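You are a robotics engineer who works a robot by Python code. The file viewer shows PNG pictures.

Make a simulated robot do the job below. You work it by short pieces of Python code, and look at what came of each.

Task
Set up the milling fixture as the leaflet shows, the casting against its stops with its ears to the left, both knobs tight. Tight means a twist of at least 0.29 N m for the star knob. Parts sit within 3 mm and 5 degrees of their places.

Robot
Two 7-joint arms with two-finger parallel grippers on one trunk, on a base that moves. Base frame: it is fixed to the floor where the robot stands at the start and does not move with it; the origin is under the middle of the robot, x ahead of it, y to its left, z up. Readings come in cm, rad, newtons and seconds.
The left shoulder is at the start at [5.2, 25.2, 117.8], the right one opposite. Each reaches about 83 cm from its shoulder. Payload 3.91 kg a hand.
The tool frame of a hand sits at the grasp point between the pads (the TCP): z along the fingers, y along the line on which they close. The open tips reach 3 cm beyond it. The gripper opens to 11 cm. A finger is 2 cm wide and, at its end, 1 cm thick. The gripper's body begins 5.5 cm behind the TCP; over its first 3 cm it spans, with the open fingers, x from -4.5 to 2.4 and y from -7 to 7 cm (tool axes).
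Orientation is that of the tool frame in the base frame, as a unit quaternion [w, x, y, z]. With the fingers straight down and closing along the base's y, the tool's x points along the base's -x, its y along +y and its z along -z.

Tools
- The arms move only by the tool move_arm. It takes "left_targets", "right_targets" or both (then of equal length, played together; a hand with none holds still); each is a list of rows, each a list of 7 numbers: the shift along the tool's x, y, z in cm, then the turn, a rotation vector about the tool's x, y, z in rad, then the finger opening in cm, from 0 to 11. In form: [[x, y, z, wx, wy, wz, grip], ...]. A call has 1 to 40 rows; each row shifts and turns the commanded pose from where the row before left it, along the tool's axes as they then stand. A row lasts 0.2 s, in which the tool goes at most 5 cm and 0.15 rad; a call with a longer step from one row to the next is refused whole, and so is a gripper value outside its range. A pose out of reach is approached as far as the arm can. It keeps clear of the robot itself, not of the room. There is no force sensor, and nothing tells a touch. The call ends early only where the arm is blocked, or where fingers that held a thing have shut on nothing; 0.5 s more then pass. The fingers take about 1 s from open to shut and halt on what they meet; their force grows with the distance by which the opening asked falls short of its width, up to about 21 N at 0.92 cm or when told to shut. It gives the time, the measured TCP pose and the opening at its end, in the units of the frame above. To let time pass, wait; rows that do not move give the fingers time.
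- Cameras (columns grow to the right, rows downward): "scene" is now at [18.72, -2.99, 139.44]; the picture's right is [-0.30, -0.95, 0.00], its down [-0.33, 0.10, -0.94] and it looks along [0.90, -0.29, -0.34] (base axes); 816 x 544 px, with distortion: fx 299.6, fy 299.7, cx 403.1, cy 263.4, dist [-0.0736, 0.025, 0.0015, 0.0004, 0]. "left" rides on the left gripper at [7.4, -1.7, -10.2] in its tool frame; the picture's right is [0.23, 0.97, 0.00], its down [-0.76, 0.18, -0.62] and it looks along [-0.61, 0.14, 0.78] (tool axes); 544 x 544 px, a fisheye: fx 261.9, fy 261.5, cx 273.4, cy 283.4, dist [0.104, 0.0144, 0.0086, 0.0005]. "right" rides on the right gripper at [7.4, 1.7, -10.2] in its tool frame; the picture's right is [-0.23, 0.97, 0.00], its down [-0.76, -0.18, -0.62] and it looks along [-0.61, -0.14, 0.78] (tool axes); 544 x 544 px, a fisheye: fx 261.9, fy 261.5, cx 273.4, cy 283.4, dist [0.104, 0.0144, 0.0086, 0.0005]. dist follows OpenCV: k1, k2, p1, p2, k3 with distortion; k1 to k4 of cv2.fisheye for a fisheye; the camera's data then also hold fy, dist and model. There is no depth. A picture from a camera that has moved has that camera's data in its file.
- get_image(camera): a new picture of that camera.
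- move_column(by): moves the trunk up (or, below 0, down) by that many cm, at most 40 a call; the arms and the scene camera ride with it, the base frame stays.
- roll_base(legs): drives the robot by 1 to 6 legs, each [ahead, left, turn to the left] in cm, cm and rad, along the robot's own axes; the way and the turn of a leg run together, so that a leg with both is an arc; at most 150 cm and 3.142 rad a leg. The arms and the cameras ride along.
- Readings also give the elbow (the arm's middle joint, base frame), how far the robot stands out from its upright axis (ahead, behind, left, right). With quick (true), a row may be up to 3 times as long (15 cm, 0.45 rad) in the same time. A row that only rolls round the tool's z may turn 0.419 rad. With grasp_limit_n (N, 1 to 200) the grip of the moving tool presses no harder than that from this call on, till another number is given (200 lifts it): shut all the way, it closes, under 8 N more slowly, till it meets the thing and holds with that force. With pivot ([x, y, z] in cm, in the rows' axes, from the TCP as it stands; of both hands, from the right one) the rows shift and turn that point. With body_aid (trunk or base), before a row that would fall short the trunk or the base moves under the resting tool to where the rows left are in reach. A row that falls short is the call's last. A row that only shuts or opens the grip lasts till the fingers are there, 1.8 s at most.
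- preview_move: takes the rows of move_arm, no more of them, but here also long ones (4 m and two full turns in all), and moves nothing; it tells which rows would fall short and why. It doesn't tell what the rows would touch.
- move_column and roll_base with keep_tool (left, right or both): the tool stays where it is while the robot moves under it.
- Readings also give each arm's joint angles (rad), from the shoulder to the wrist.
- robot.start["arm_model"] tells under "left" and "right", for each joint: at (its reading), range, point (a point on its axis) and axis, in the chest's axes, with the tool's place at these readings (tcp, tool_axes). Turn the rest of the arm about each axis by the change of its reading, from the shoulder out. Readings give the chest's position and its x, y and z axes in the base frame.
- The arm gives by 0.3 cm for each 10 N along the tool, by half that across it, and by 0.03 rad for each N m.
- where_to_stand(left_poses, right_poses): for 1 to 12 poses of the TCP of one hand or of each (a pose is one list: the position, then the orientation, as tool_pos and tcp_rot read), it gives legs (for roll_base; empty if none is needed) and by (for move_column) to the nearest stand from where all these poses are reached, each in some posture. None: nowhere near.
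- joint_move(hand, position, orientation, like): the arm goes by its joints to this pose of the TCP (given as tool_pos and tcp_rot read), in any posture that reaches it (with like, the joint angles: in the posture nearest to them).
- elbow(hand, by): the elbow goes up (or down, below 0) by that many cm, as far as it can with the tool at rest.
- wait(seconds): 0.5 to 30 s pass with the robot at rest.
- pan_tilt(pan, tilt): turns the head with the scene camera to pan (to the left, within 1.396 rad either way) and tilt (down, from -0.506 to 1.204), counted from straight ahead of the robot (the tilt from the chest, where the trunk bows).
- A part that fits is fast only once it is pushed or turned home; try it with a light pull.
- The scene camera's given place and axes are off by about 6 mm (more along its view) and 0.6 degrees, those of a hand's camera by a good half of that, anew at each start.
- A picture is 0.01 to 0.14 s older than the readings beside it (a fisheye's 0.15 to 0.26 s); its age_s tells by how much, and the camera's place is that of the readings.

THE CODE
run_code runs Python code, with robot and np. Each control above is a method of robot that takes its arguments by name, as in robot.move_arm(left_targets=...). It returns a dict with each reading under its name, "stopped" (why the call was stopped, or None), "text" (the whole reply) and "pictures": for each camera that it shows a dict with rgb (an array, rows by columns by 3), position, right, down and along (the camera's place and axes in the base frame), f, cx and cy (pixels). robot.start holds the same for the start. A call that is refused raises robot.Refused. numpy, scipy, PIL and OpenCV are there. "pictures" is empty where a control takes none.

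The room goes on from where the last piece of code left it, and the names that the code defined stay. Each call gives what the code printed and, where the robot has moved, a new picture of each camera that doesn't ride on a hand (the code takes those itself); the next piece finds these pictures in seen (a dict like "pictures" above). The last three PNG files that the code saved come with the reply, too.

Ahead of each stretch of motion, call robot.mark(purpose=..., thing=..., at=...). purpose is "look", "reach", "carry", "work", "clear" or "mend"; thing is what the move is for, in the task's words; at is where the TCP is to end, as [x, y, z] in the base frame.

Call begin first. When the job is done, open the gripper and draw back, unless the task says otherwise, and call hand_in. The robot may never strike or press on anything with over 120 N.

Request:
begin()

```text
The code runs in /workdir/runs/start0.
time_s: 0.0
left_tool_pos: [30.04, 0.87, 128.01]
left_tcp_rot: [0.0, -0.001, 1.0, 0.0]
left_finger_gap: 11.01
left_joint angles: [2.512, 0.215, -1.206, 1.766, -0.918, 1.876, -1.382]
left_elbow: [32.86, 29.44, 135.91]
right_tool_pos: [32.28, -28.77, 123.04]
right_tcp_rot: [0.0, 0.0, 1.0, 0.0]
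right_finger_gap: 11.0
right_joint angles: [0.33, 2.292, 0.59, 2.124, 2.424, -1.536, 0.785]
right_elbow: [9.48, -49.33, 140.96]
trunk travel left (down, up): [-43.8, 7.7]
robot x, y, heading: [0.09, 0.07, -0.001]
stands out: [40.2, 28.0, 35.8, 57.1]
chest position: [3.25, -0.06, 118.6]
chest axes: [[0.9244, 0.0, -0.3813], [0.0, 1.0, 0.0], [0.3813, 0.0, 0.9244]]
head pan, tilt: [-0.309, 0.351]
at 0 s; pictures: scene
```

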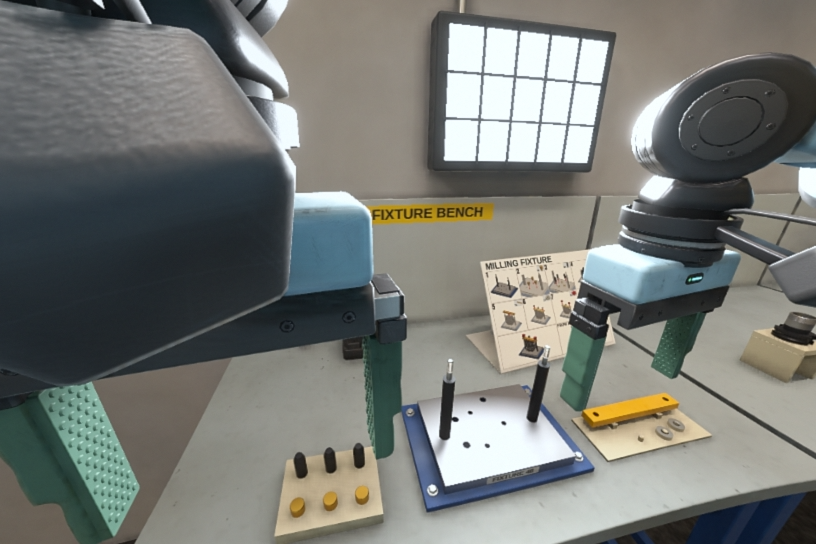

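```python
from PIL import Image
import json
print(robot.start.keys())
print(robot.start['arm_model'])
print([m for m in dir(robot) if not m.startswith('_')])
def save(p,name,scale=1,crop=None):
    im=Image.fromarray(p['rgb'])
    if crop: im=im.crop(crop)
    if scale!=1: im=im.resize((int(im.width*scale),int(im.height*scale)),Image.LANCZOS)
    im.save(name)
P={}
for c in ['scene','left','right']:
    r=robot.get_image(camera=c)
    P[c]=r['pictures'][c]
    print({k:v for k,v in P[c].items() if k!='rgb'})
save(P['left'],'l.png',2);save(P['right'],'r.png',2);save(P['scene'],'s.png',2)
```

```text
dict_keys(['stopped', 'text', 'time_s', 'left_tool_pos', 'left_tcp_rot', 'left_finger_gap', 'left_joint angles', 'left_elbow', 'right_tool_pos', 'right_tcp_rot', 'right_finger_gap', 'right_joint angles', 'right_elbow', 'trunk travel left (down, up)', 'robot x, y, heading', 'stands out', 'chest position', 'chest axes', 'head pan, tilt', 'pictures', 'arm_model'])
{'left': {'at': [2.51153, 0.21433, -1.2062, 1.7654, -0.91874, 1.87658, -1.38317], 'range': [[-1.15192, 2.96706], [-0.40143, 2.56563], [-2.56563, 2.56563], [0.03491, 2.51327], [-2.86234, 2.86234], [-2.00713, 2.00713], [-3.00197, 3.00197]], 'point': [[2.0, 18.2, 0.0], [2.0, 25.2, 0.0], [7.75, 27.32, 7.88], [20.65, 29.54, 27.39], [19.5, 20.43, 32.0], [13.67, 0.86, 36.41], [15.77, 0.85, 31.32]], 'axis': [[0.0, -1.0, 0.0], [-0.808, 0.0, 0.5892], [-0.5757, -0.2127, -0.7895], [0.7996, -0.3484, -0.4892], [0.2791, 0.9368, -0.2109], [0.9078, -0.1859, 0.3759], [-0.3824, 0.0006, 0.924]], 'slides': [False, False, False, False, False, False, False], 'tcp': [20.93, 0.85, 18.85], 'tool_axes': [[-0.924, -0.0007, -0.3824], [-0.0004, 1.0, -0.0009], [0.3824, -0.0006, -0.924]]}, 'right': {'at': [0.33004, 2.29214, 0.58975, 2.12476, 2.42391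, -1.53519, 0.78592], 'range': [[-1.15192, 2.96706], [-0.40143, 2.56563], [-2.56563, 2.56563], [0.03491, 2.51327], [-2.86234, 2.86234], [-2.00713, 2.00713], [-3.00197, 3.00197]], 'point': [[2.0, -18.2, 0.0], [2.0, -25.2, 0.0], [-0.14, -32.7, 6.24], [-3.17, -49.09, 22.78], [3.86, -43.47, 27.75], [17.78, -28.7, 32.69], [19.88, -28.7, 27.61]], 'axis': [[0.0, -1.0, 0.0], [-0.9461, 0.0, -0.324], [-0.214, -0.751, 0.6247], [-0.7283, 0.5488, 0.4103], [0.6662, 0.7073, 0.2364], [0.6542, -0.7064, 0.2701], [0.3816, 0.0, -0.9243]], 'slides': [False, False, False, False, False, False, False], 'tcp': [25.03, -28.7, 15.13], 'tool_axes': [[-0.9243, -0.0004, -0.3816], [-0.0003, 1.0, -0.0002], [0.3816, 0.0, -0.9243]]}}
['Refused', 'start']
{'position': array([ 18.72,  -2.99, 139.44]), 'right': array([-0.3038, -0.9527,  0.    ]), 'down': array([-0.3267,  0.1042, -0.9394]), 'along': array([ 0.895 , -0.2854, -0.3429]), 'f': 299.6, 'cx': 403.1, 'cy': 263.4, 'fy': 299.7, 'dist': array([-0.0736,  0.025 ,  0.0015,  0.0004,  0.    ]), 'model': 'radial', 'age_s': 0.021}
{'position': array([ 22.49,  -1.  , 138.2 ]), 'right': array([-0.2289,  0.9735, -0.0022]), 'down': array([0.76  , 0.18  , 0.6244]), 'along': array([ 0.6082,  0.1412, -0.7811]), 'f': 261.9, 'cx': 273.4, 'cy': 283.4, 'fy': 261.5, 'dist': array([0.104 , 0.0144, 0.0086, 0.0005]), 'model': 'fisheye', 'age_s': 0.217}
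{'position': array([ 24.86, -26.96, 133.2 ]), 'right': array([2.278e-01, 9.737e-01, 8.000e-04]), 'down': array([ 0.7611, -0.1786,  0.6236]), 'along': array([ 0.6074, -0.1414, -0.7818]), 'f': 261.9, 'cx': 273.4, 'cy': 283.4, 'fy': 261.5, 'dist': array([0.104 , 0.0144, 0.0086, 0.0005]), 'model': 'fisheye', 'age_s': 0.198}
at 0 s; pictures: l.png, r.png, s.png
```

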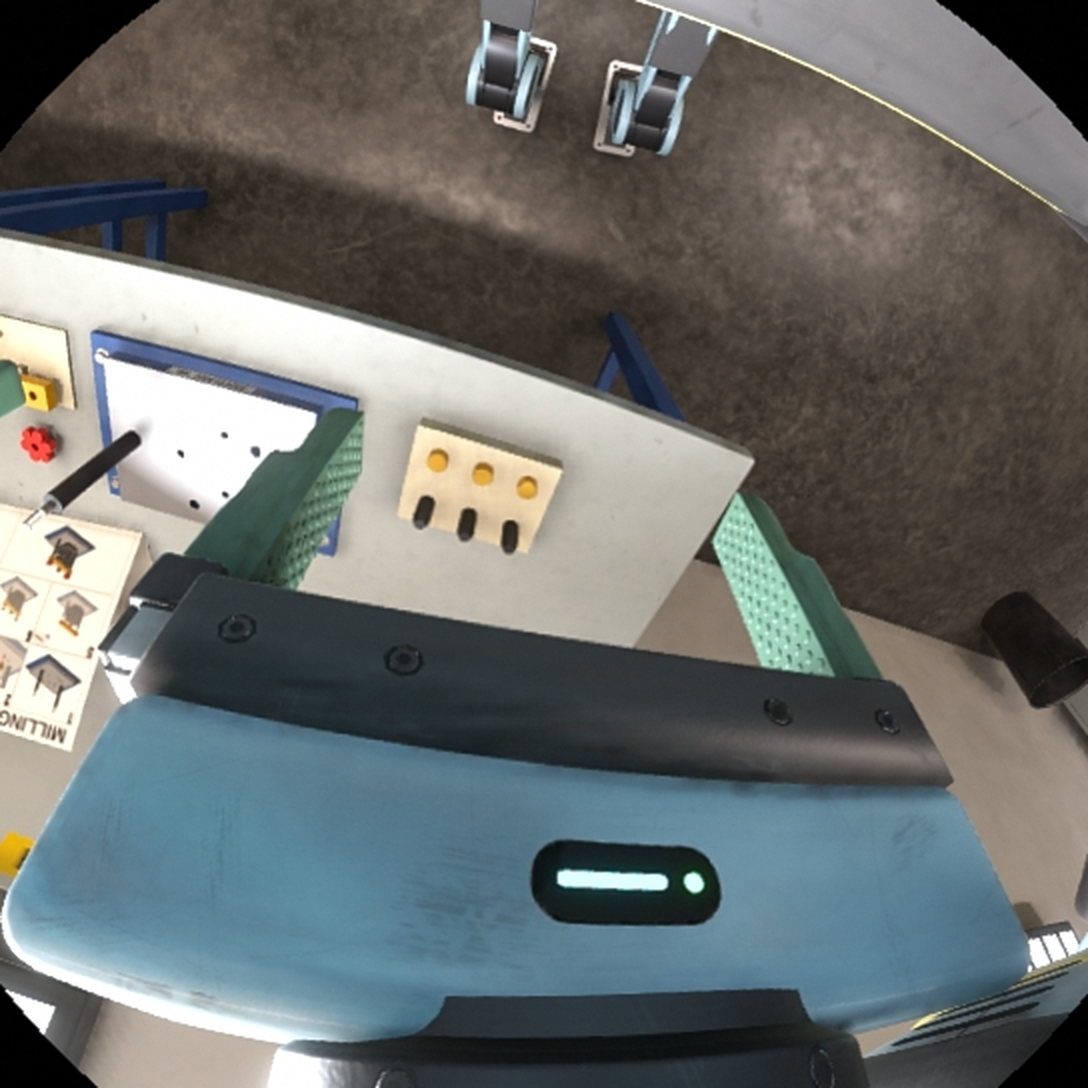

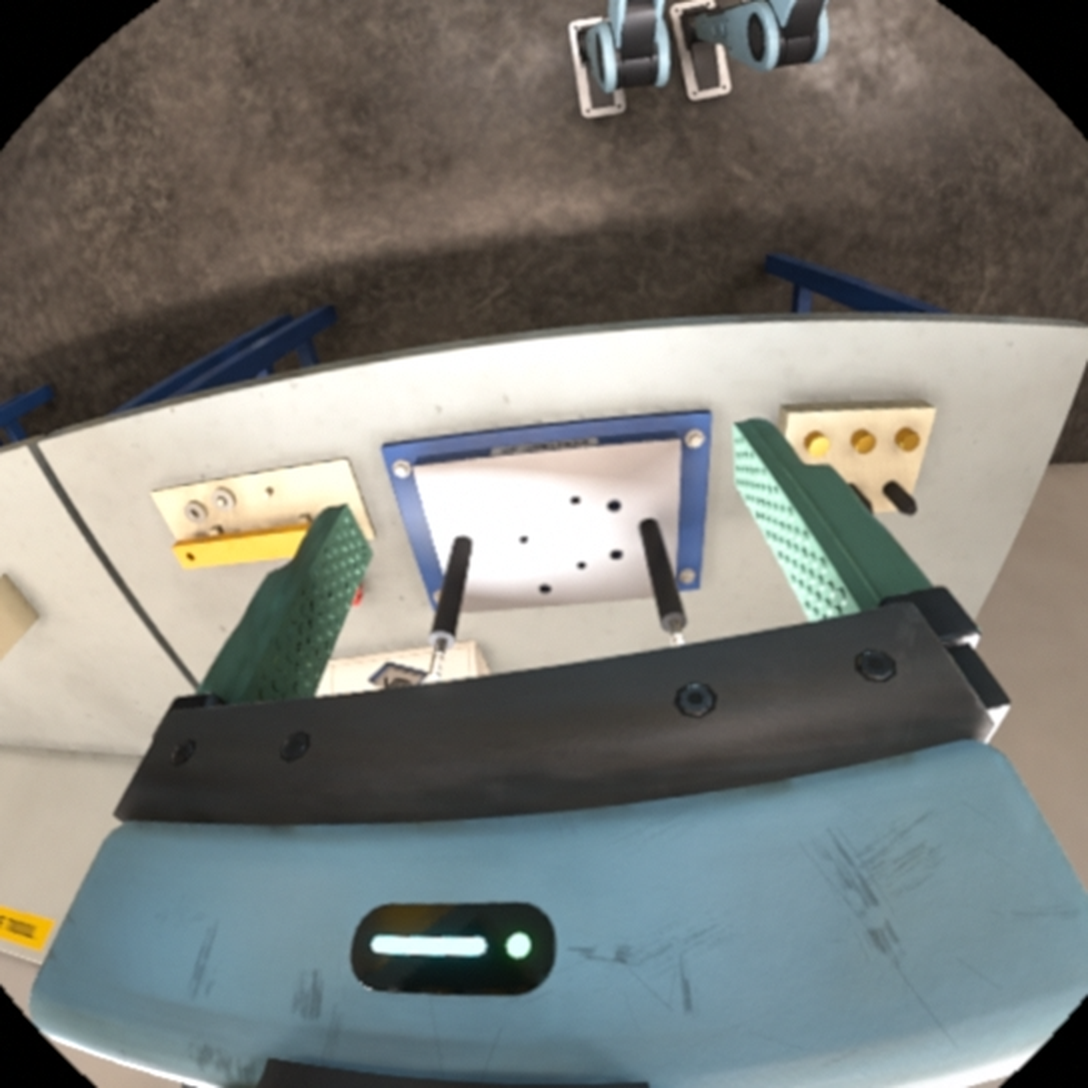

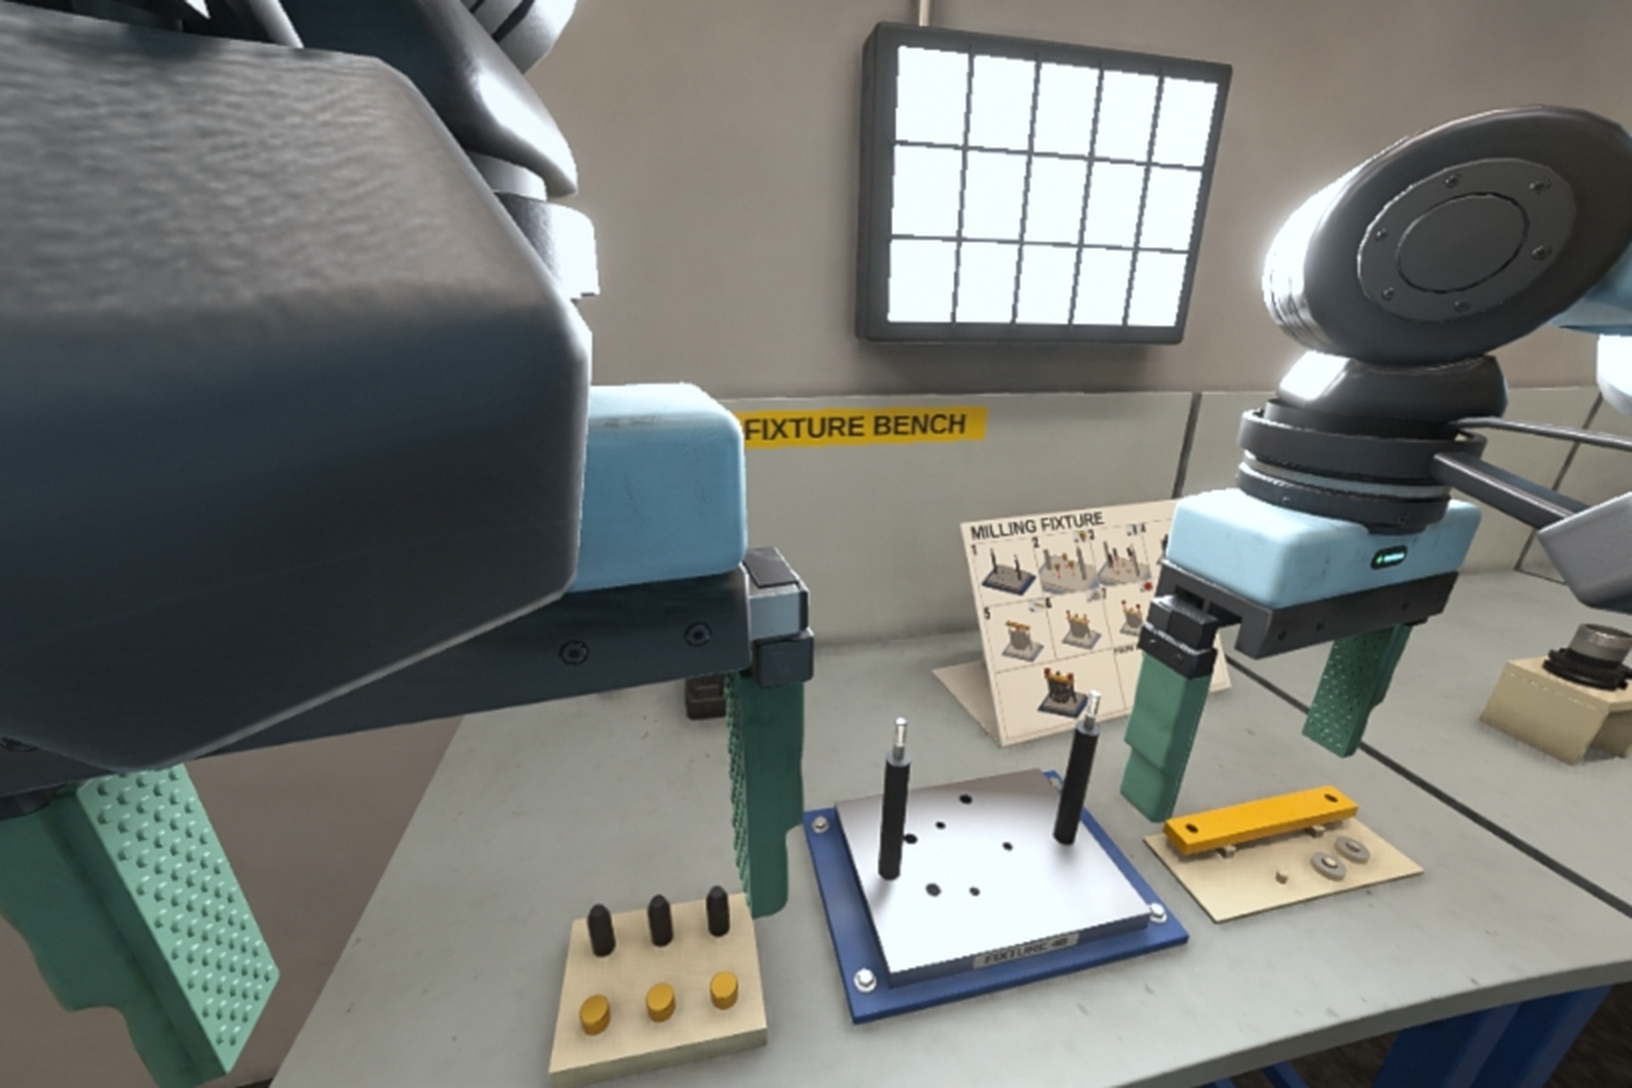

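```python
import cv2, time
from scipy.spatial.transform import Rotation as Rot, Slerp
from scipy.optimize import least_squares
np.set_printoptions(precision=3,suppress=True,linewidth=160)
def Kof(p): return np.array([[p['f'],0,p['cx']],[0,p['fy'],p['cy']],[0,0,1.]])
def Rcam(p):
    M=np.array([p['right'],p['down'],p['along']]).T
    u,s,vt=np.linalg.svd(M); return u@vt
def ray(p,uv):
    uv=np.array(uv,float).reshape(-1,1,2)
    if p['model']=='fisheye': n=cv2.fisheye.undistortPoints(uv,Kof(p),np.array(p['dist'],float))
    else: n=cv2.undistortPointsIter(uv,Kof(p),np.array(p['dist'],float),None,None,(3,100,1e-9))
    n=n.reshape(-1,2); d=np.c_[n,np.ones(len(n))]@Rcam(p).T
    d/=np.linalg.norm(d,axis=1)[:,None]
    return d[0] if len(d)==1 else d
def proj(p,X):
    X=np.array(X,float).reshape(-1,3); c=(X-p['position'])@Rcam(p)
    if p['model']=='fisheye':
        r=np.hypot(c[:,0],c[:,1]); th=np.arctan2(r,c[:,2]); k=p['dist']
        td=th*(1+k[0]*th**2+k[1]*th**4+k[2]*th**6+k[3]*th**8)
        uv=np.c_[p['f']*td*c[:,0]/np.maximum(r,1e-9)+p['cx'],p['fy']*td*c[:,1]/np.maximum(r,1e-9)+p['cy']]
    else:
        uv=cv2.projectPoints(c.reshape(-1,1,3),np.zeros(3),np.zeros(3),Kof(p),np.array(p['dist'],float))[0].reshape(-1,2)
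    return uv[0] if len(uv)==1 else uv
def onz(p,uv,z):
    d=ray(p,uv); o=np.array(p['position'])
    if d.ndim==1: return o+d*(z-o[2])/d[2]
    return o+d*((z-o[2])/d[:,2])[:,None]
def tri(obs):
    A=np.zeros((3,3));b=np.zeros(3)
    for p,uv in obs:
        d=ray(p,uv);M=np.eye(3)-np.outer(d,d);A+=M;b+=M@p['position']
    X=np.linalg.solve(A,b)
    return X,[np.round(proj(p,X)-uv,1) for p,uv in obs]
S,L,R=P['scene'],P['left'],P['right']
def h(u,v,s=2): return ((u+.5)/s-.5,(v+.5)/s-.5)
pts={'h_back':[(S,h(965,799)),(L,h(195,504)),(R,h(545,589))],
'h_r':[(S,h(1007,846)),(L,h(181,454)),(R,h(523,539))],
'h_fl_small':[(S,h(974,891)),(L,h(224,435)),(R,h(575,500))],
'h_fl_big':[(S,h(933,889)),(L,h(256,451)),(R,h(614,505))],
'h_bl_small':[(S,h(940,825)),(L,h(226,494)),(R,h(581,565))],
'h_bl_big':[(S,h(910,838)),(R,h(616,554))],
'gold1':[(S,h(594,1008)),(L,h(527,489)),(R,h(908,440))],
'gold3':[(S,h(724,984)),(L,h(437,462)),(R,h(818,445))],
'blk1top':[(S,h(599,908)),(L,h(510,548)),(R,h(911,508))],
'blueFL':[(S,h(855,1016)),(L,h(358,399)),(R,h(711,411))],
'blueFR':[(S,h(1187,935)),(L,h(92,332)),(R,h(384,446))],
'studRtop':[(S,h(1095,693)),(L,h(28,520))],
'leafTL':[(S,h(961,523)),(L,h(71,750))],
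'leafBL':[(S,h(1003,745)),(L,h(143,532))],
'washer1':[(S,h(1329,863)),(R,h(224,498))],
'barholeR':[(S,h(1331,798)),(R,h(190,556))],
}
for k,o in pts.items(): print(k,*tri(o))
save(S,'s.png',7,(470,240,630,385))
save(L,'l.png',7,(0,240,100,385))
```

```text
h_back [ 61.689 -35.715  88.989] [array([ 2.8, -0.3]), array([1.5, 2.3]), array([ 0.4, -1.8])]
h_r [ 54.804 -36.42   88.885] [array([3.1, 0. ]), array([1.7, 1.9]), array([ 0.4, -1.1])]
h_fl_small [ 51.202 -30.235  89.235] [array([3.1, 0.1]), array([1.7, 2.1]), array([ 0.4, -1.1])]
h_fl_big [ 52.601 -26.614  89.213] [array([2.6, 0.4]), array([1.2, 2.2]), array([ 0.3, -1.2])]
h_bl_small [ 59.352 -31.212  88.955] [array([ 2.7, -0. ]), array([1.4, 2.2]), array([ 0.3, -1.6])]
h_bl_big [ 59.923 -27.451  87.874] [array([-0.1, -0.2]), array([-0. , -0.2])]
gold1 [50.75   3.487 89.866] [array([2.3, 1.1]), array([0.8, 2.2]), array([ 0.2, -1.1])]
gold3 [49.62  -6.344 89.9  ] [array([2.2, 0.9]), array([0.8, 2.2]), array([ 0.2, -1.2])]
blk1top [56.447  2.788 93.281] [array([1.3, 1.4]), array([0.1, 2.4]), array([ 0.1, -1.3])]
blueFL [ 45.623 -15.927  87.079] [array([2.1, 2.2]), array([0.3, 2.8]), array([ 0.2, -1.1])]
blueFR [ 42.145 -47.161  87.2  ] [array([4.2, 1.2]), array([1.6, 2.2]), array([ 0.8, -0.4])]
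studRtop [ 45.578 -32.714 114.238] [array([-0.3,  1.5]), array([-1.1,  1.1])]
leafTL [ 69.653 -36.12  118.55 ] [array([-0. , -0.1]), array([ 0. , -0.1])]
leafBL [ 57.467 -35.426  99.777] [array([-0. ,  0.1]), array([-0.1,  0.1])]
washer1 [ 44.119 -69.715  85.055] [array([2.1, 1.6]), array([1. , 1.4])]
barholeR [ 50.903 -81.345  83.913] [array([1.5, 1.2]), array([0.7, 1.1])]
at 0 s; pictures: s.png, l.png
```

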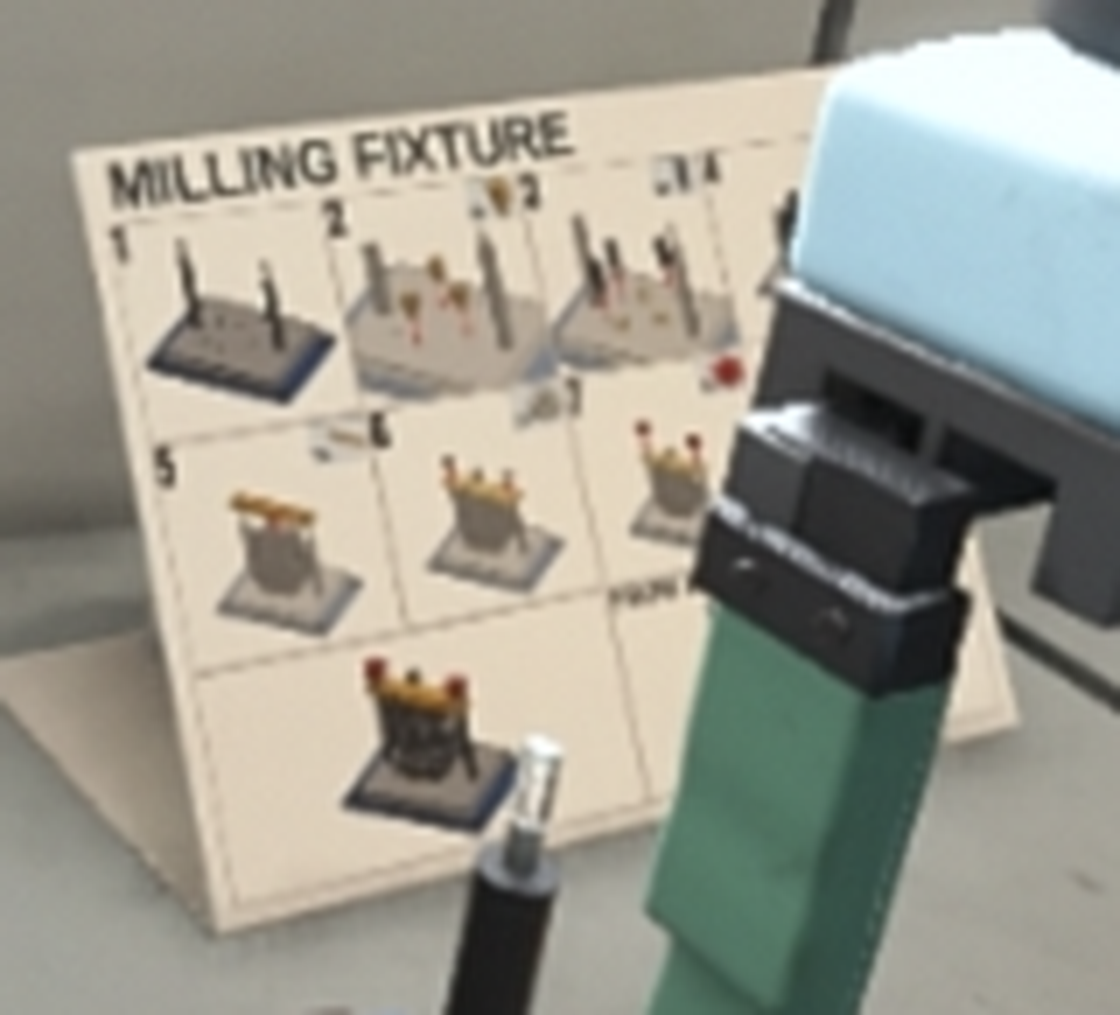

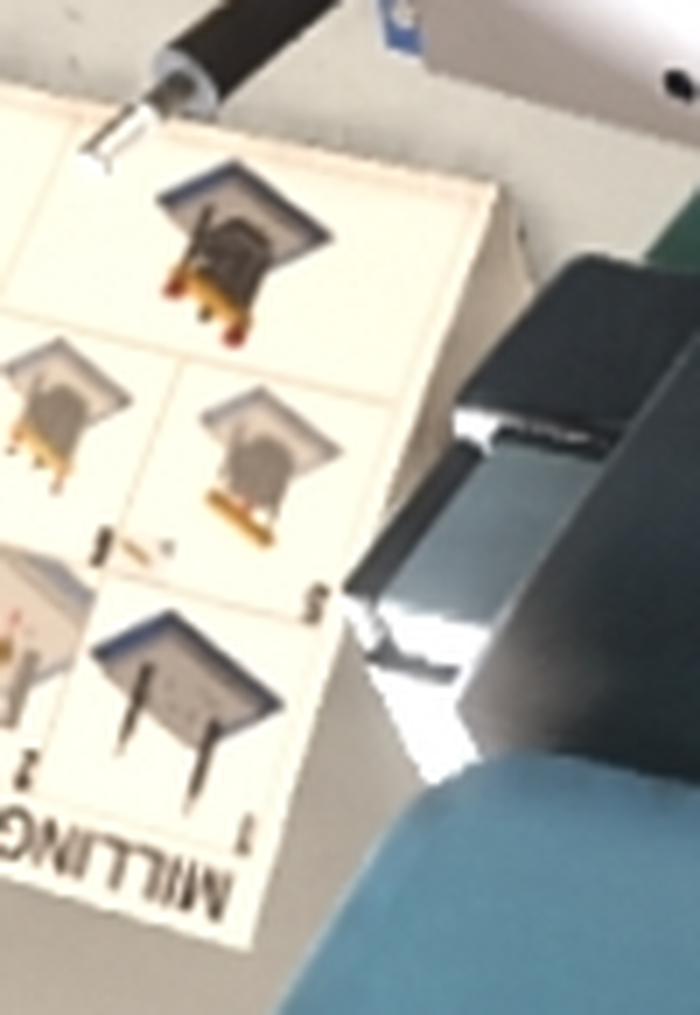

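```python
for uv in [(1080,322),(900,316),(700,319),(400,355),(100,422),(35,442)]: print('edge',onz(R,h(*uv),86))
for uv in [(768,262),(335,312),(50,390)]: print('foot',onz(R,h(*uv),3))
print('footL',onz(L,h(612,318),3))
for uv in [(600,115),(710,97)]: print('robot foot',onz(R,h(*uv),0))
print('knob',onz(L,h(39,443),88))
print('leafBL',onz(S,h(1003,745),86),'BR',onz(S,h(1229,686),86))
print('dark',onz(S,h(705,718),86))
print('stand',onz(S,h(1581,762),86),onz(S,h(1481,718),86))
print('tray',[onz(S,h(*uv),86.3) for uv in [(1217,918),(1422,870),(1144,841)]])
print('studs',onz(S,h(889,875),89),onz(S,h(1064,839),89))
save(S,'s.png',6,(716,290,816,400))
save(S,'s2.png',6,(320,310,420,400))
```

```text
edge [42.224 26.322 86.   ]
edge [39.694  3.568 86.   ]
edge [ 37.306 -16.01   86.   ]
edge [ 34.408 -42.899  86.   ]
edge [ 30.212 -78.93   86.   ]
edge [ 29.016 -90.477  86.   ]
foot [48.096 21.162  3.   ]
foot [ 36.165 -82.876   3.   ]
foot [  24.424 -181.729    3.   ]
footL [46.516 20.906  3.   ]
robot foot [ 10.235 -11.848   0.   ]
robot foot [10.489 12.352  0.   ]
knob [ 56.765 -59.278  88.   ]
leafBL [ 70.962 -46.723  86.   ] BR [ 70.792 -87.836  86.   ]
dark [ 88.597 -10.361  86.   ]
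stand [  44.601 -115.85    86.   ] [  53.392 -115.515   86.   ]
tray [array([ 43.296, -51.51 ,  86.3  ]), array([ 40.412, -76.451,  86.3  ]), array([ 52.507, -51.951,  86.3  ])]
studs [ 55.661 -23.026  89.   ] [ 53.741 -41.827  89.   ]
at 0 s; pictures: s.png, s2.png
```

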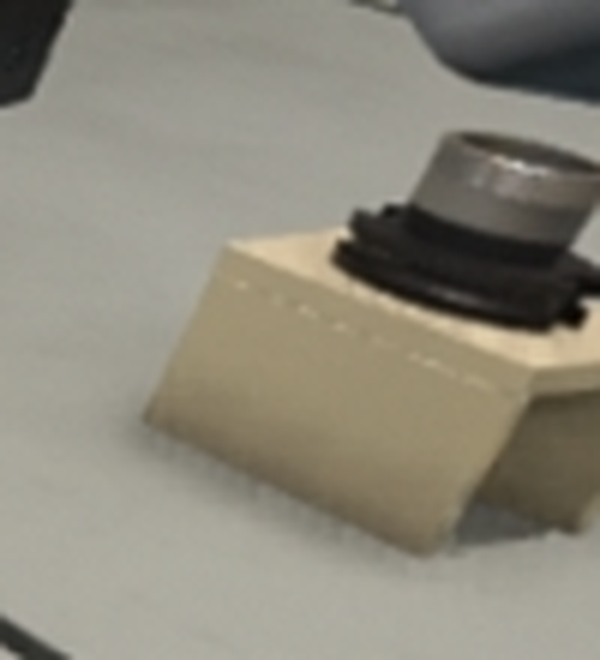

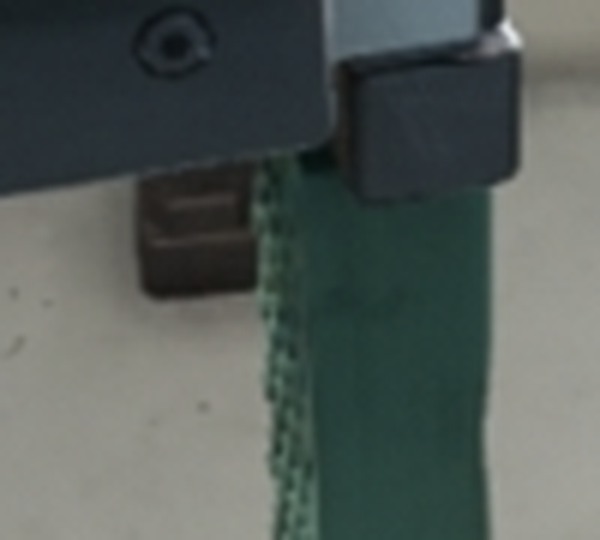

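```python
ST=dict(robot.start)
def upd(r):
    global ST
    ST.update({k:v for k,v in r.items() if k!='pictures'}); return r
def leg_to(x,y,hd):
    x0,y0,h0=ST['robot x, y, heading']; t=hd-h0
    d=np.array([[np.cos(h0),np.sin(h0)],[-np.sin(h0),np.cos(h0)]])@np.array([x-x0,y-y0])
    if abs(t)>1e-4:
        V=np.array([[np.sin(t)/t,-(1-np.cos(t))/t],[(1-np.cos(t))/t,np.sin(t)/t]]); d=np.linalg.solve(V,d)
    return [float(d[0]),float(d[1]),float(t)]
robot.mark(purpose='reach',thing='milling fixture',at=[37,-29.5,128])
r=upd(robot.roll_base(legs=[leg_to(7.0,-27.0,-0.112)]))
print(r['text'])
r=upd(robot.pan_tilt(pan=-0.2,tilt=0.8))
print(r['text'])
```

```text
time_s: 3.0
left_tool_pos: [36.69, -29.3, 127.97]
left_tcp_rot: [0.001, 0.053, 0.999, -0.001]
left_finger_gap: 11.01
left_joint angles: [2.512, 0.215, -1.206, 1.765, -0.918, 1.876, -1.382]
left_elbow: [42.93, -1.41, 136.0]
right_tool_pos: [35.75, -58.96, 122.98]
right_tcp_rot: [0.0, 0.054, 0.999, -0.001]
right_finger_gap: 11.0
right_joint angles: [0.33, 2.292, 0.59, 2.124, 2.424, -1.536, 0.785]
right_elbow: [10.5, -76.76, 140.92]
trunk travel left (down, up): [-43.8, 7.7]
robot x, y, heading: [7.39, -27.31, -0.113]
stands out: [40.2, 28.0, 35.8, 57.0]
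chest position: [10.15, -27.32, 118.6]
chest axes: [[0.919, -0.0997, -0.3813], [0.1077, 0.9942, -0.0006], [0.3792, -0.0405, 0.9244]]
head pan, tilt: [-0.309, 0.351]
time_s: 4.1
left_tool_pos: [36.63, -29.38, 128.0]
left_tcp_rot: [0.001, 0.053, 0.999, 0.0]
left_finger_gap: 11.01
left_joint angles: [2.512, 0.215, -1.206, 1.766, -0.918, 1.876, -1.382]
left_elbow: [42.93, -1.41, 136.0]
right_tool_pos: [35.77, -59.04, 123.04]
right_tcp_rot: [0.0, 0.054, 0.999, -0.001]
right_finger_gap: 11.0
right_joint angles: [0.33, 2.292, 0.59, 2.124, 2.424, -1.536, 0.785]
right_elbow: [10.53, -76.87, 140.92]
trunk travel left (down, up): [-43.8, 7.7]
robot x, y, heading: [7.4, -27.35, -0.113]
stands out: [40.2, 28.0, 35.8, 57.1]
chest position: [10.17, -27.41, 118.49]
chest axes: [[0.9191, -0.0996, -0.3813], [0.1077, 0.9942, 0.0], [0.3791, -0.0411, 0.9245]]
head pan, tilt: [-0.272, 0.499]
cut short: leg 1
at 4 s; pictures: scene
```

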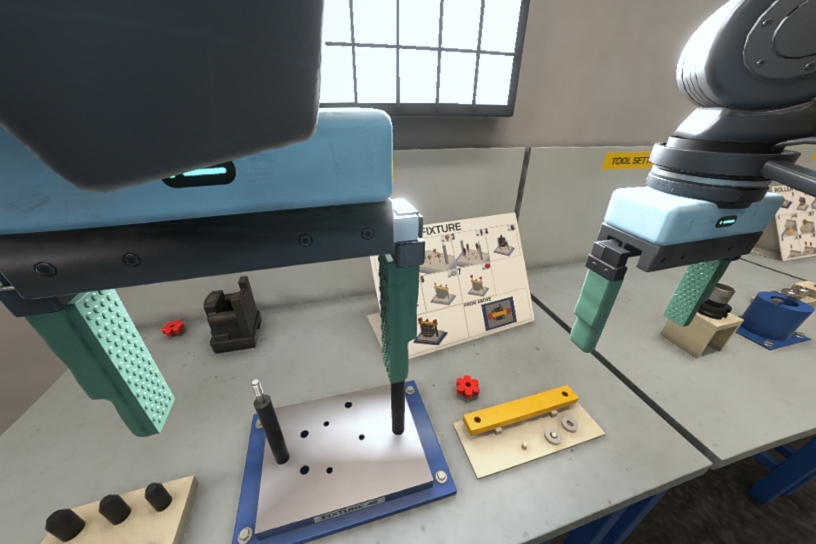

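```python
print(r['stopped'])
S1=seen['scene']; print({k:v for k,v in S1.items() if k!='rgb'})
L1=robot.get_image(camera='left')['pictures']['left']
R1=robot.get_image(camera='right')['pictures']['right']
save(S1,'s.png',7,(380,205,545,365))
save(S1,'s2.png',8,(150,265,280,365))
save(R1,'r.png',2)
print(onz(S1,(213,353),86),onz(S1,(254,347),86),onz(S1,(174,328),88),onz(S1,(468,386),88))
```

```text
None
{'position': array([ 25.03, -31.64, 137.98]), 'right': array([-0.371, -0.928,  0.   ]), 'down': array([-0.444,  0.178, -0.878]), 'along': array([ 0.815, -0.326, -0.479]), 'f': 299.6, 'cx': 403.1, 'cy': 263.4, 'fy': 299.7, 'dist': array([-0.074,  0.025,  0.002,  0.   ,  0.   ]), 'model': 'radial', 'age_s': 0.024}
[89.006 -8.258 86.   ] [ 87.65  -17.597  86.   ] [99.979  1.862 88.   ] [ 57.624 -58.709  88.   ]
at 4 s; pictures: s.png, s2.png, r.png
```

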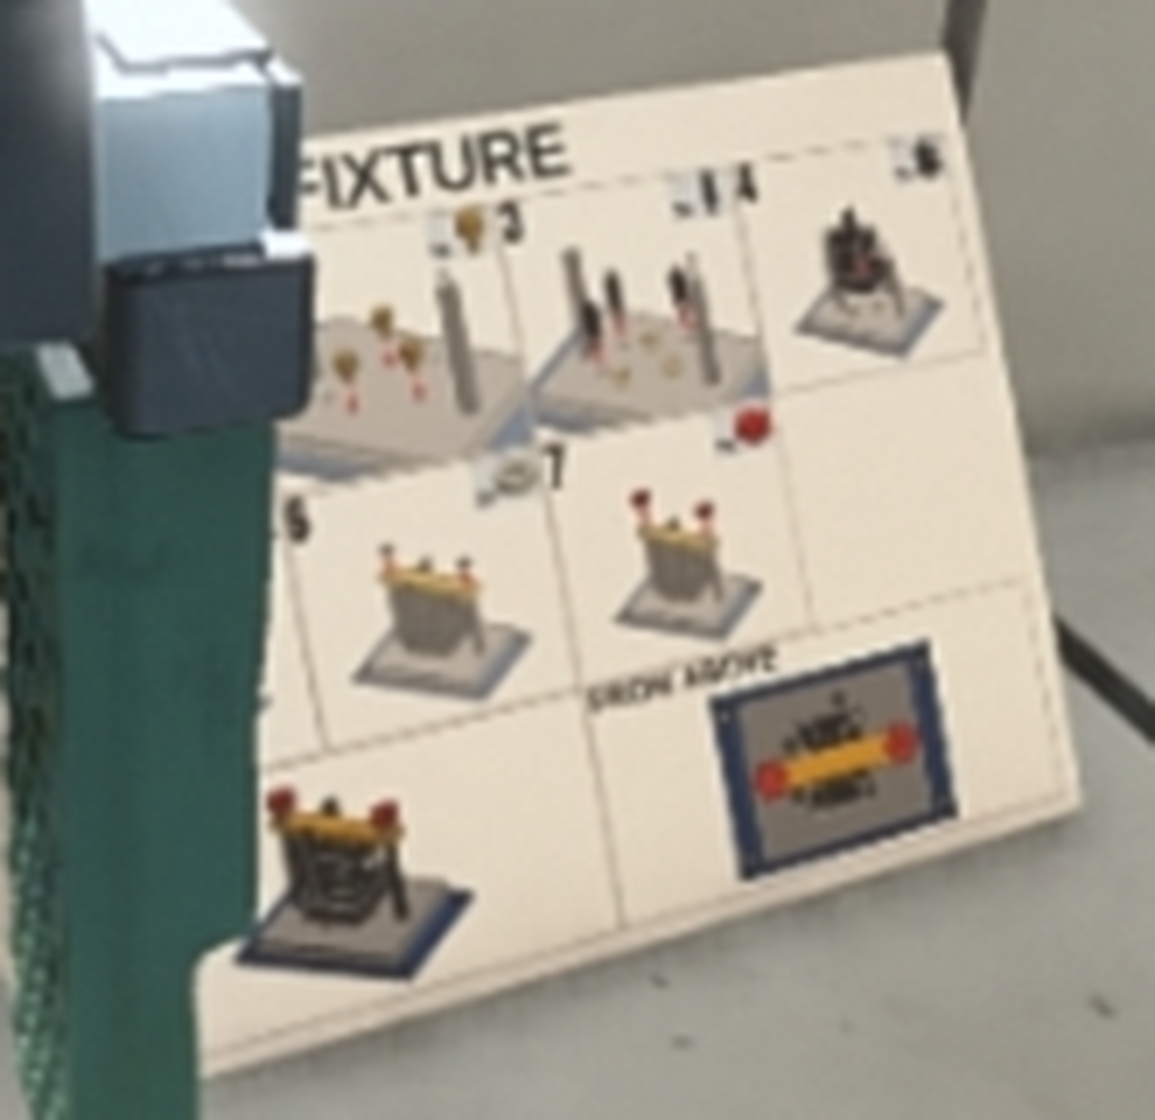

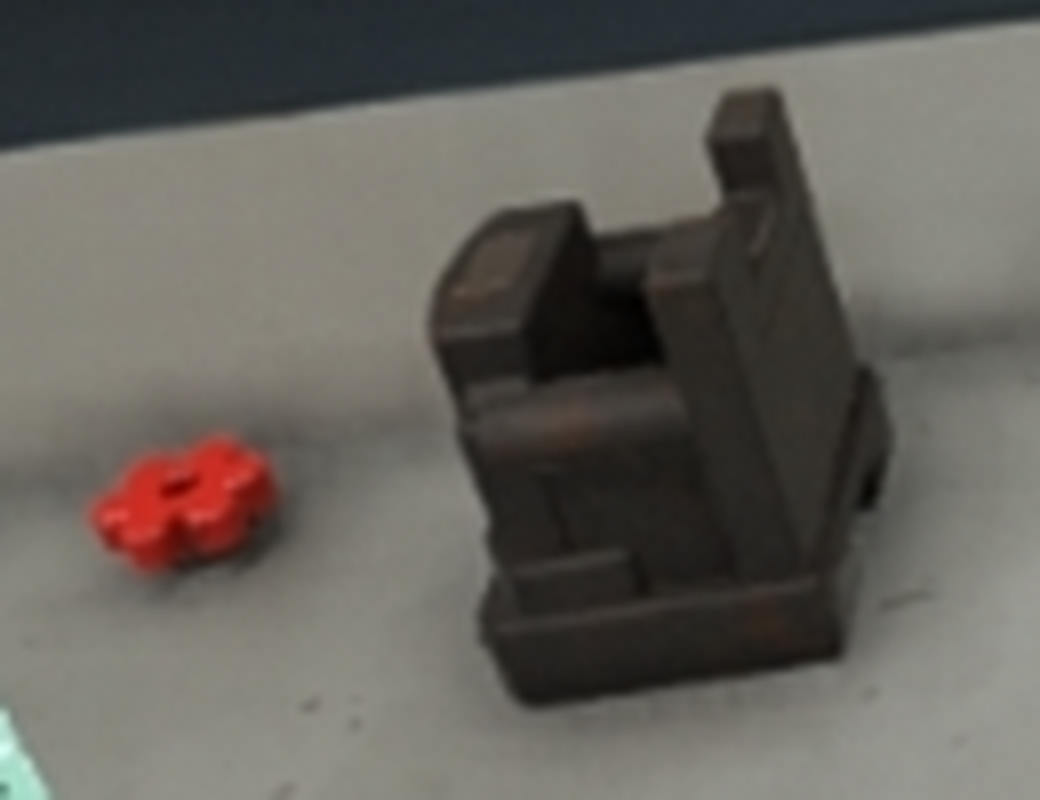

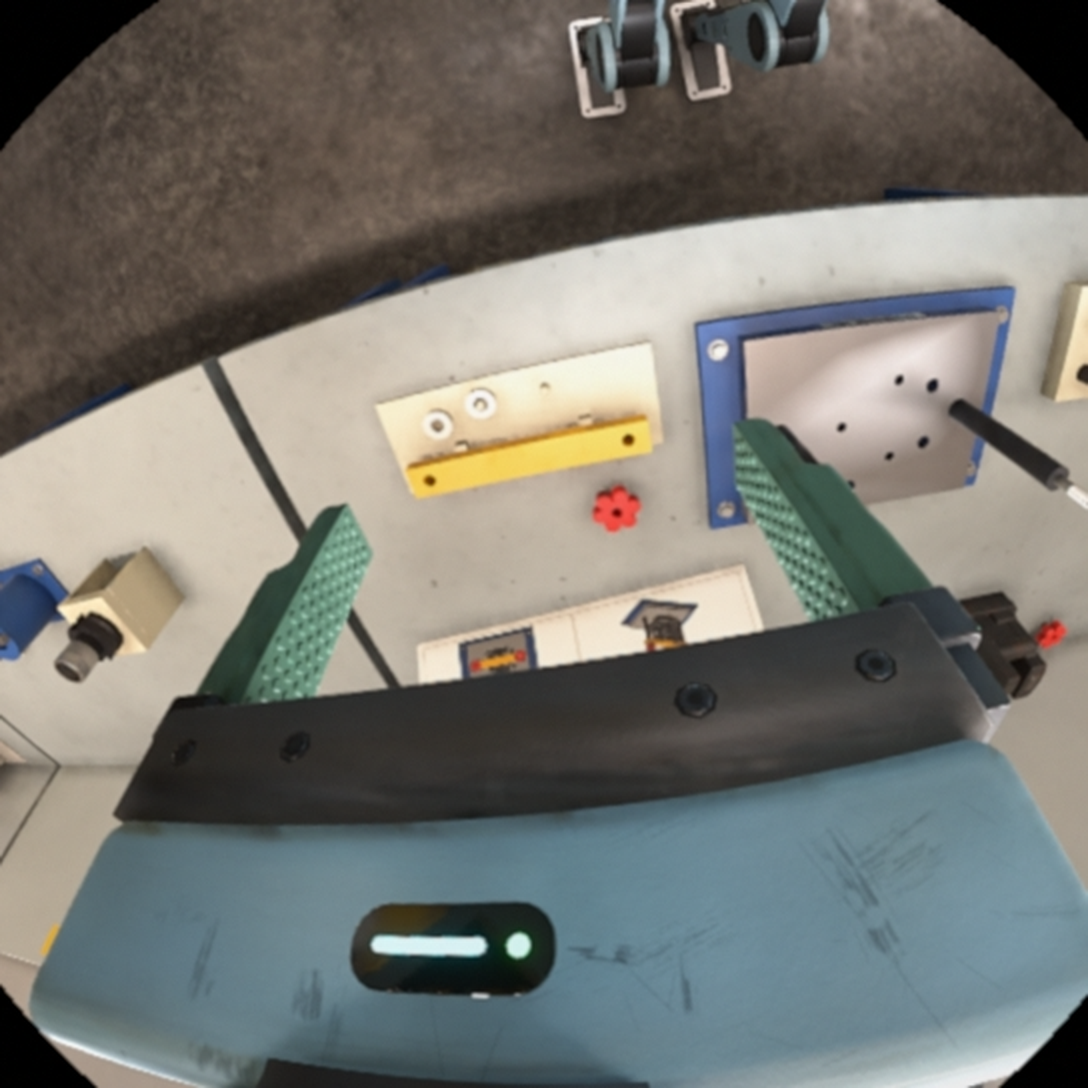

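```python
PIC={'S0':S,'L0':L,'R0':R,'S1':S1,'L1':L1,'R1':R1}
for k,p in PIC.items(): p['cam']={'S':'scene','L':'left','R':'right'}[k[0]]
HD=-0.112
RD=Rot.from_matrix(np.diag([-1.,1,-1]))
def ori(yaw=0,lean=0,side=0):
    # degrees; yaw relative to the bench heading; lean>0: fingers point toward -tool x (camera low); side: roll about tool x
    return Rot.from_euler('z',HD+np.radians(yaw))*Rot.from_euler('y',-np.radians(lean))*Rot.from_euler('x',np.radians(side))*RD
def q2R(q): return Rot.from_quat([q[1],q[2],q[3],q[0]])
def R2q(Rr): q=Rr.as_quat(); return [float(q[3]),float(q[0]),float(q[1]),float(q[2])]
def pose(hand): return np.array(ST[hand+'_tool_pos'],float),q2R(ST[hand+'_tcp_rot'])
GRIP={'left':11.,'right':11.}
def dense(p0,R0,g0,wps,v=4.0,w=0.13,blend=0.0):
    # returns list of (p,R,g) per row
    out=[];p,Rr,g=p0,R0,g0
    for wp in wps:
        p1=np.array(wp[0],float);R1=wp[1] if wp[1] is not None else Rr;g1=wp[2] if len(wp)>2 and wp[2] is not None else g
        vv=wp[3] if len(wp)>3 else v
        rv=(Rr.inv()*R1).as_rotvec()
        n=max(1,int(np.ceil(max(np.linalg.norm(p1-p)/vv,np.linalg.norm(rv)/w)-1e-6)))
        for i in range(1,n+1):
            s=i/n; out.append((p+(p1-p)*s,Rr*Rot.from_rotvec(rv*s),g+(g1-g)*s))
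        p,Rr,g=p1,R1,g1
    return out
def torows(p,Rr,path):
    rows=[]
    for p1,R1,g in path:
        rows.append([float(x) for x in Rr.inv().apply(p1-p)]+[float(x) for x in (Rr.inv()*R1).as_rotvec()]+[float(np.clip(g,0,11))]); p,Rr=p1,R1
    return rows
def plan(hand,wps,start=None,**k):
    p,Rr=start if start is not None else pose(hand)
    return torows(p,Rr,dense(p,Rr,GRIP[hand],wps,**k))
def brief(r,hands=('left','right')):
    s='t=%s stopped=%s'%(r.get('time_s'),r.get('stopped'))
    for hd in hands: s+='\n %s pos %s q %s gap %s j %s'%(hd,r[hd+'_tool_pos'],r[hd+'_tcp_rot'],r[hd+'_finger_gap'],r[hd+'_joint angles'])
    known=set(robot.start.keys())
    for line in r['text'].split('\n'):
        if line.split(':')[0] not in known: s+='\n !! '+line
    print(s)
def pad(rows,n): return rows+[[0,0,0,0,0,0,rows[-1][6]]]*(n-len(rows))
def run(left=None,right=None,preview=False,**k):
    n=max(len(left or []),len(right or [])); a={}
    if left: a['left_targets']=pad(left,n)
    if right: a['right_targets']=pad(right,n)
    if preview:
        r=robot.preview_move(**a); print(n,'rows:',r['text']); return r
    r=upd(robot.move_arm(**a,**k))
    if left: GRIP['left']=left[-1][6]
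    if right: GRIP['right']=right[-1][6]
    brief(r,[x for x,y in (('left',left),('right',right)) if y]); return r
def snap(cam,name):
    r=robot.get_image(camera=cam); p=r['pictures'][cam]; p['cam']=cam; p['st']={k:v for k,v in ST.items() if k not in('pictures','arm_model')}; PIC[name]=p; return p
d=ray(S,(480.3,261.3)); print('TL',S['position']+d*(-46.7-S['position'][1])/d[1])
print('BL',onz(S1,(408,359),86),'BR',onz(S1,(534.5,320),86))
d=ray(S1,(515,212)); print('TR',S1['position']+d*(-87.0-S1['position'][1])/d[1])
print('studL top',tri([(S,h(901,720)),(S1,(255,381))]))
print('postL top',tri([(S,h(898,761)),(S1,(262,402)),(R1,h(1059,479))]))
lrows=plan('left',[([41,-18,120],ori(0),8),([48.5,-6.3,102],ori(0),4)])
rrows=plan('right',[([66,-70,108],ori(8,42),11)])
run(lrows,rrows,preview=True)
```

```text
TL [ 85.888 -46.7   111.857]
BL [ 70.586 -51.078  86.   ] BR [ 70.417 -88.34   86.   ]
TR [ 83.818 -87.    112.491]
studL top (array([ 56.29 , -23.44 , 106.549]), [array([0.1, 0.3]), array([-0.1, -0.4])])
postL top (array([ 56.001, -23.262, 102.865]), [array([ 0.2, -1.7]), array([-1.7, -0.9]), array([-1.6, -2.4])])
10 rows: every row is in reach
at 4 s; pictures: scene
```

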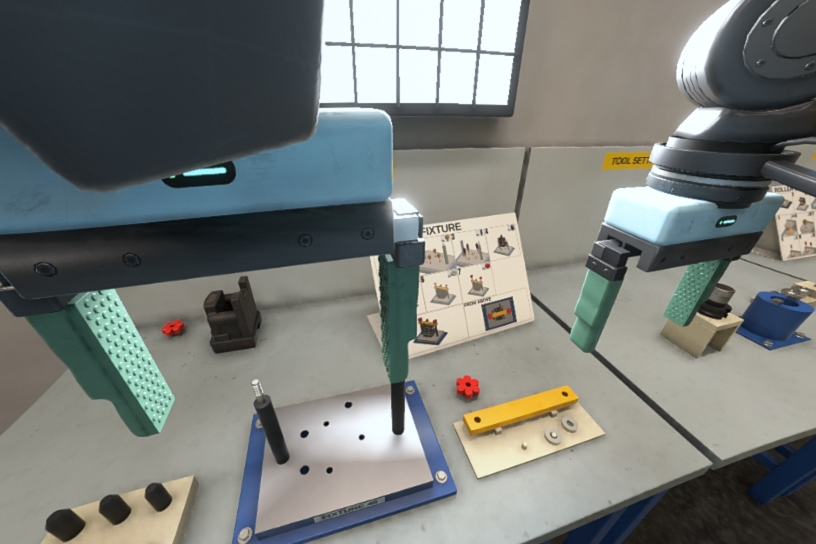

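```python
CAMT={'left':(np.array([7.4,-1.7,-10.2]),np.array([[0.23,0.97,0],[-0.76,0.18,-0.62],[-0.61,0.14,0.78]]).T),
      'right':(np.array([7.4,1.7,-10.2]),np.array([[-0.23,0.97,0],[-0.76,-0.18,-0.62],[-0.61,-0.14,0.78]]).T)}
def vcam(hand,p,Rr):
    t,M=CAMT[hand]; W=Rr.as_matrix()@M; c=dict(PIC['L0' if hand=='left' else 'R0'])
    c.update(position=np.array(p)+Rr.apply(t),right=W[:,0],down=W[:,1],along=W[:,2]); return c
def lf(y,z): return [70.5+0.55*(z-86),y,z]
pr=[71.5,-73,108.5];Rr=ori(4,47)
c=vcam('right',pr,Rr); im=R1['rgb'].copy()
for z in (86,94.5,102,110):
    cv2.polylines(im,[proj(c,[lf(y,z) for y in np.linspace(-47,-88,20)]).astype(np.int32)],False,(255,0,0),1)
for y in np.linspace(-47,-88,5):
    cv2.polylines(im,[proj(c,[lf(y,z) for z in np.linspace(86,110,20)]).astype(np.int32)],False,(255,0,0),1)
Image.fromarray(im).save('r.png'); print(c['position'])
rrows=plan('right',[(pr,Rr,11)])
run(lrows,rrows,preview=True)
```

```text
[ 59.076 -70.774 110.044]
11 rows: every row is in reach
at 4 s; pictures: scene, r.png
```

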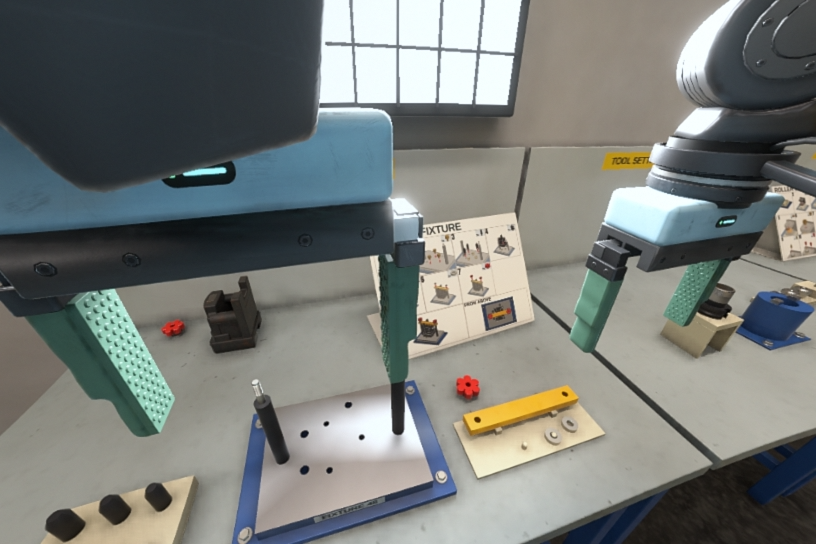

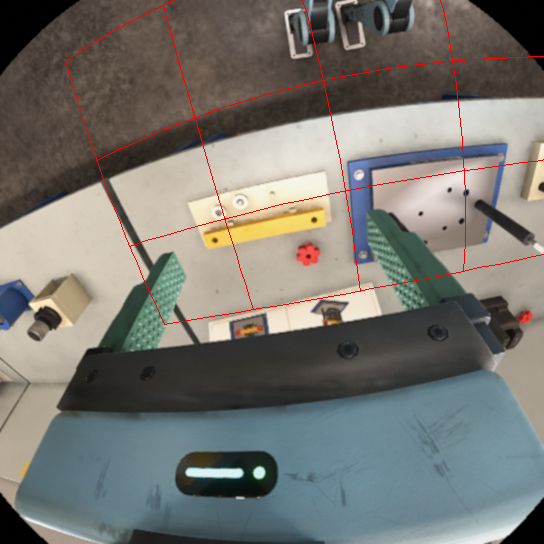

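```python
robot.mark(purpose='reach',thing='rest button',at=[49,-6.3,101])
lrows=plan('left',[([42,-14,121],ori(-5),8),([49,-6.3,101],ori(-15),4)])
run(left=lrows)
robot.mark(purpose='look',thing='leaflet',at=[71,-74,107.5])
rrows=plan('right',[([71,-74,107.5],ori(4,43),11)])
run(right=rrows)
r=upd(robot.pan_tilt(pan=0.15,tilt=0.85)); print(r['head pan, tilt'])
L2=snap('left','L2');R2=snap('right','R2');S2=snap('scene','S2')
save(L2,'l.png',2);Image.fromarray(R2['rgb'][:380]).rotate(180).resize((544*3,380*3),Image.LANCZOS).save('r.png');save(S2,'s.png',2)
```

```text
t=6.8 stopped=None
 left pos [49.06, -6.38, 100.83] q [0.001, 0.188, 0.982, -0.001] gap 4.01 j [2.023, 1.03, -1.571, 2.201, -1.517, 1.592, -2.241]
 !! left joints allow a turn about the tool's z of: [0.698, -5.236]
t=10.1 stopped=None
 right pos [71.14, -73.77, 107.3] q [0.367, 0.019, 0.93, -0.005] gap 11.0 j [-0.56, 2.382, 0.614, 1.386, 1.782, -0.499, 0.485]
 !! right joints allow a turn about the tool's z of: [2.793, -3.491]
[0.15, 0.852]
at 11 s; pictures: scene, l.png, r.png, s.png
```

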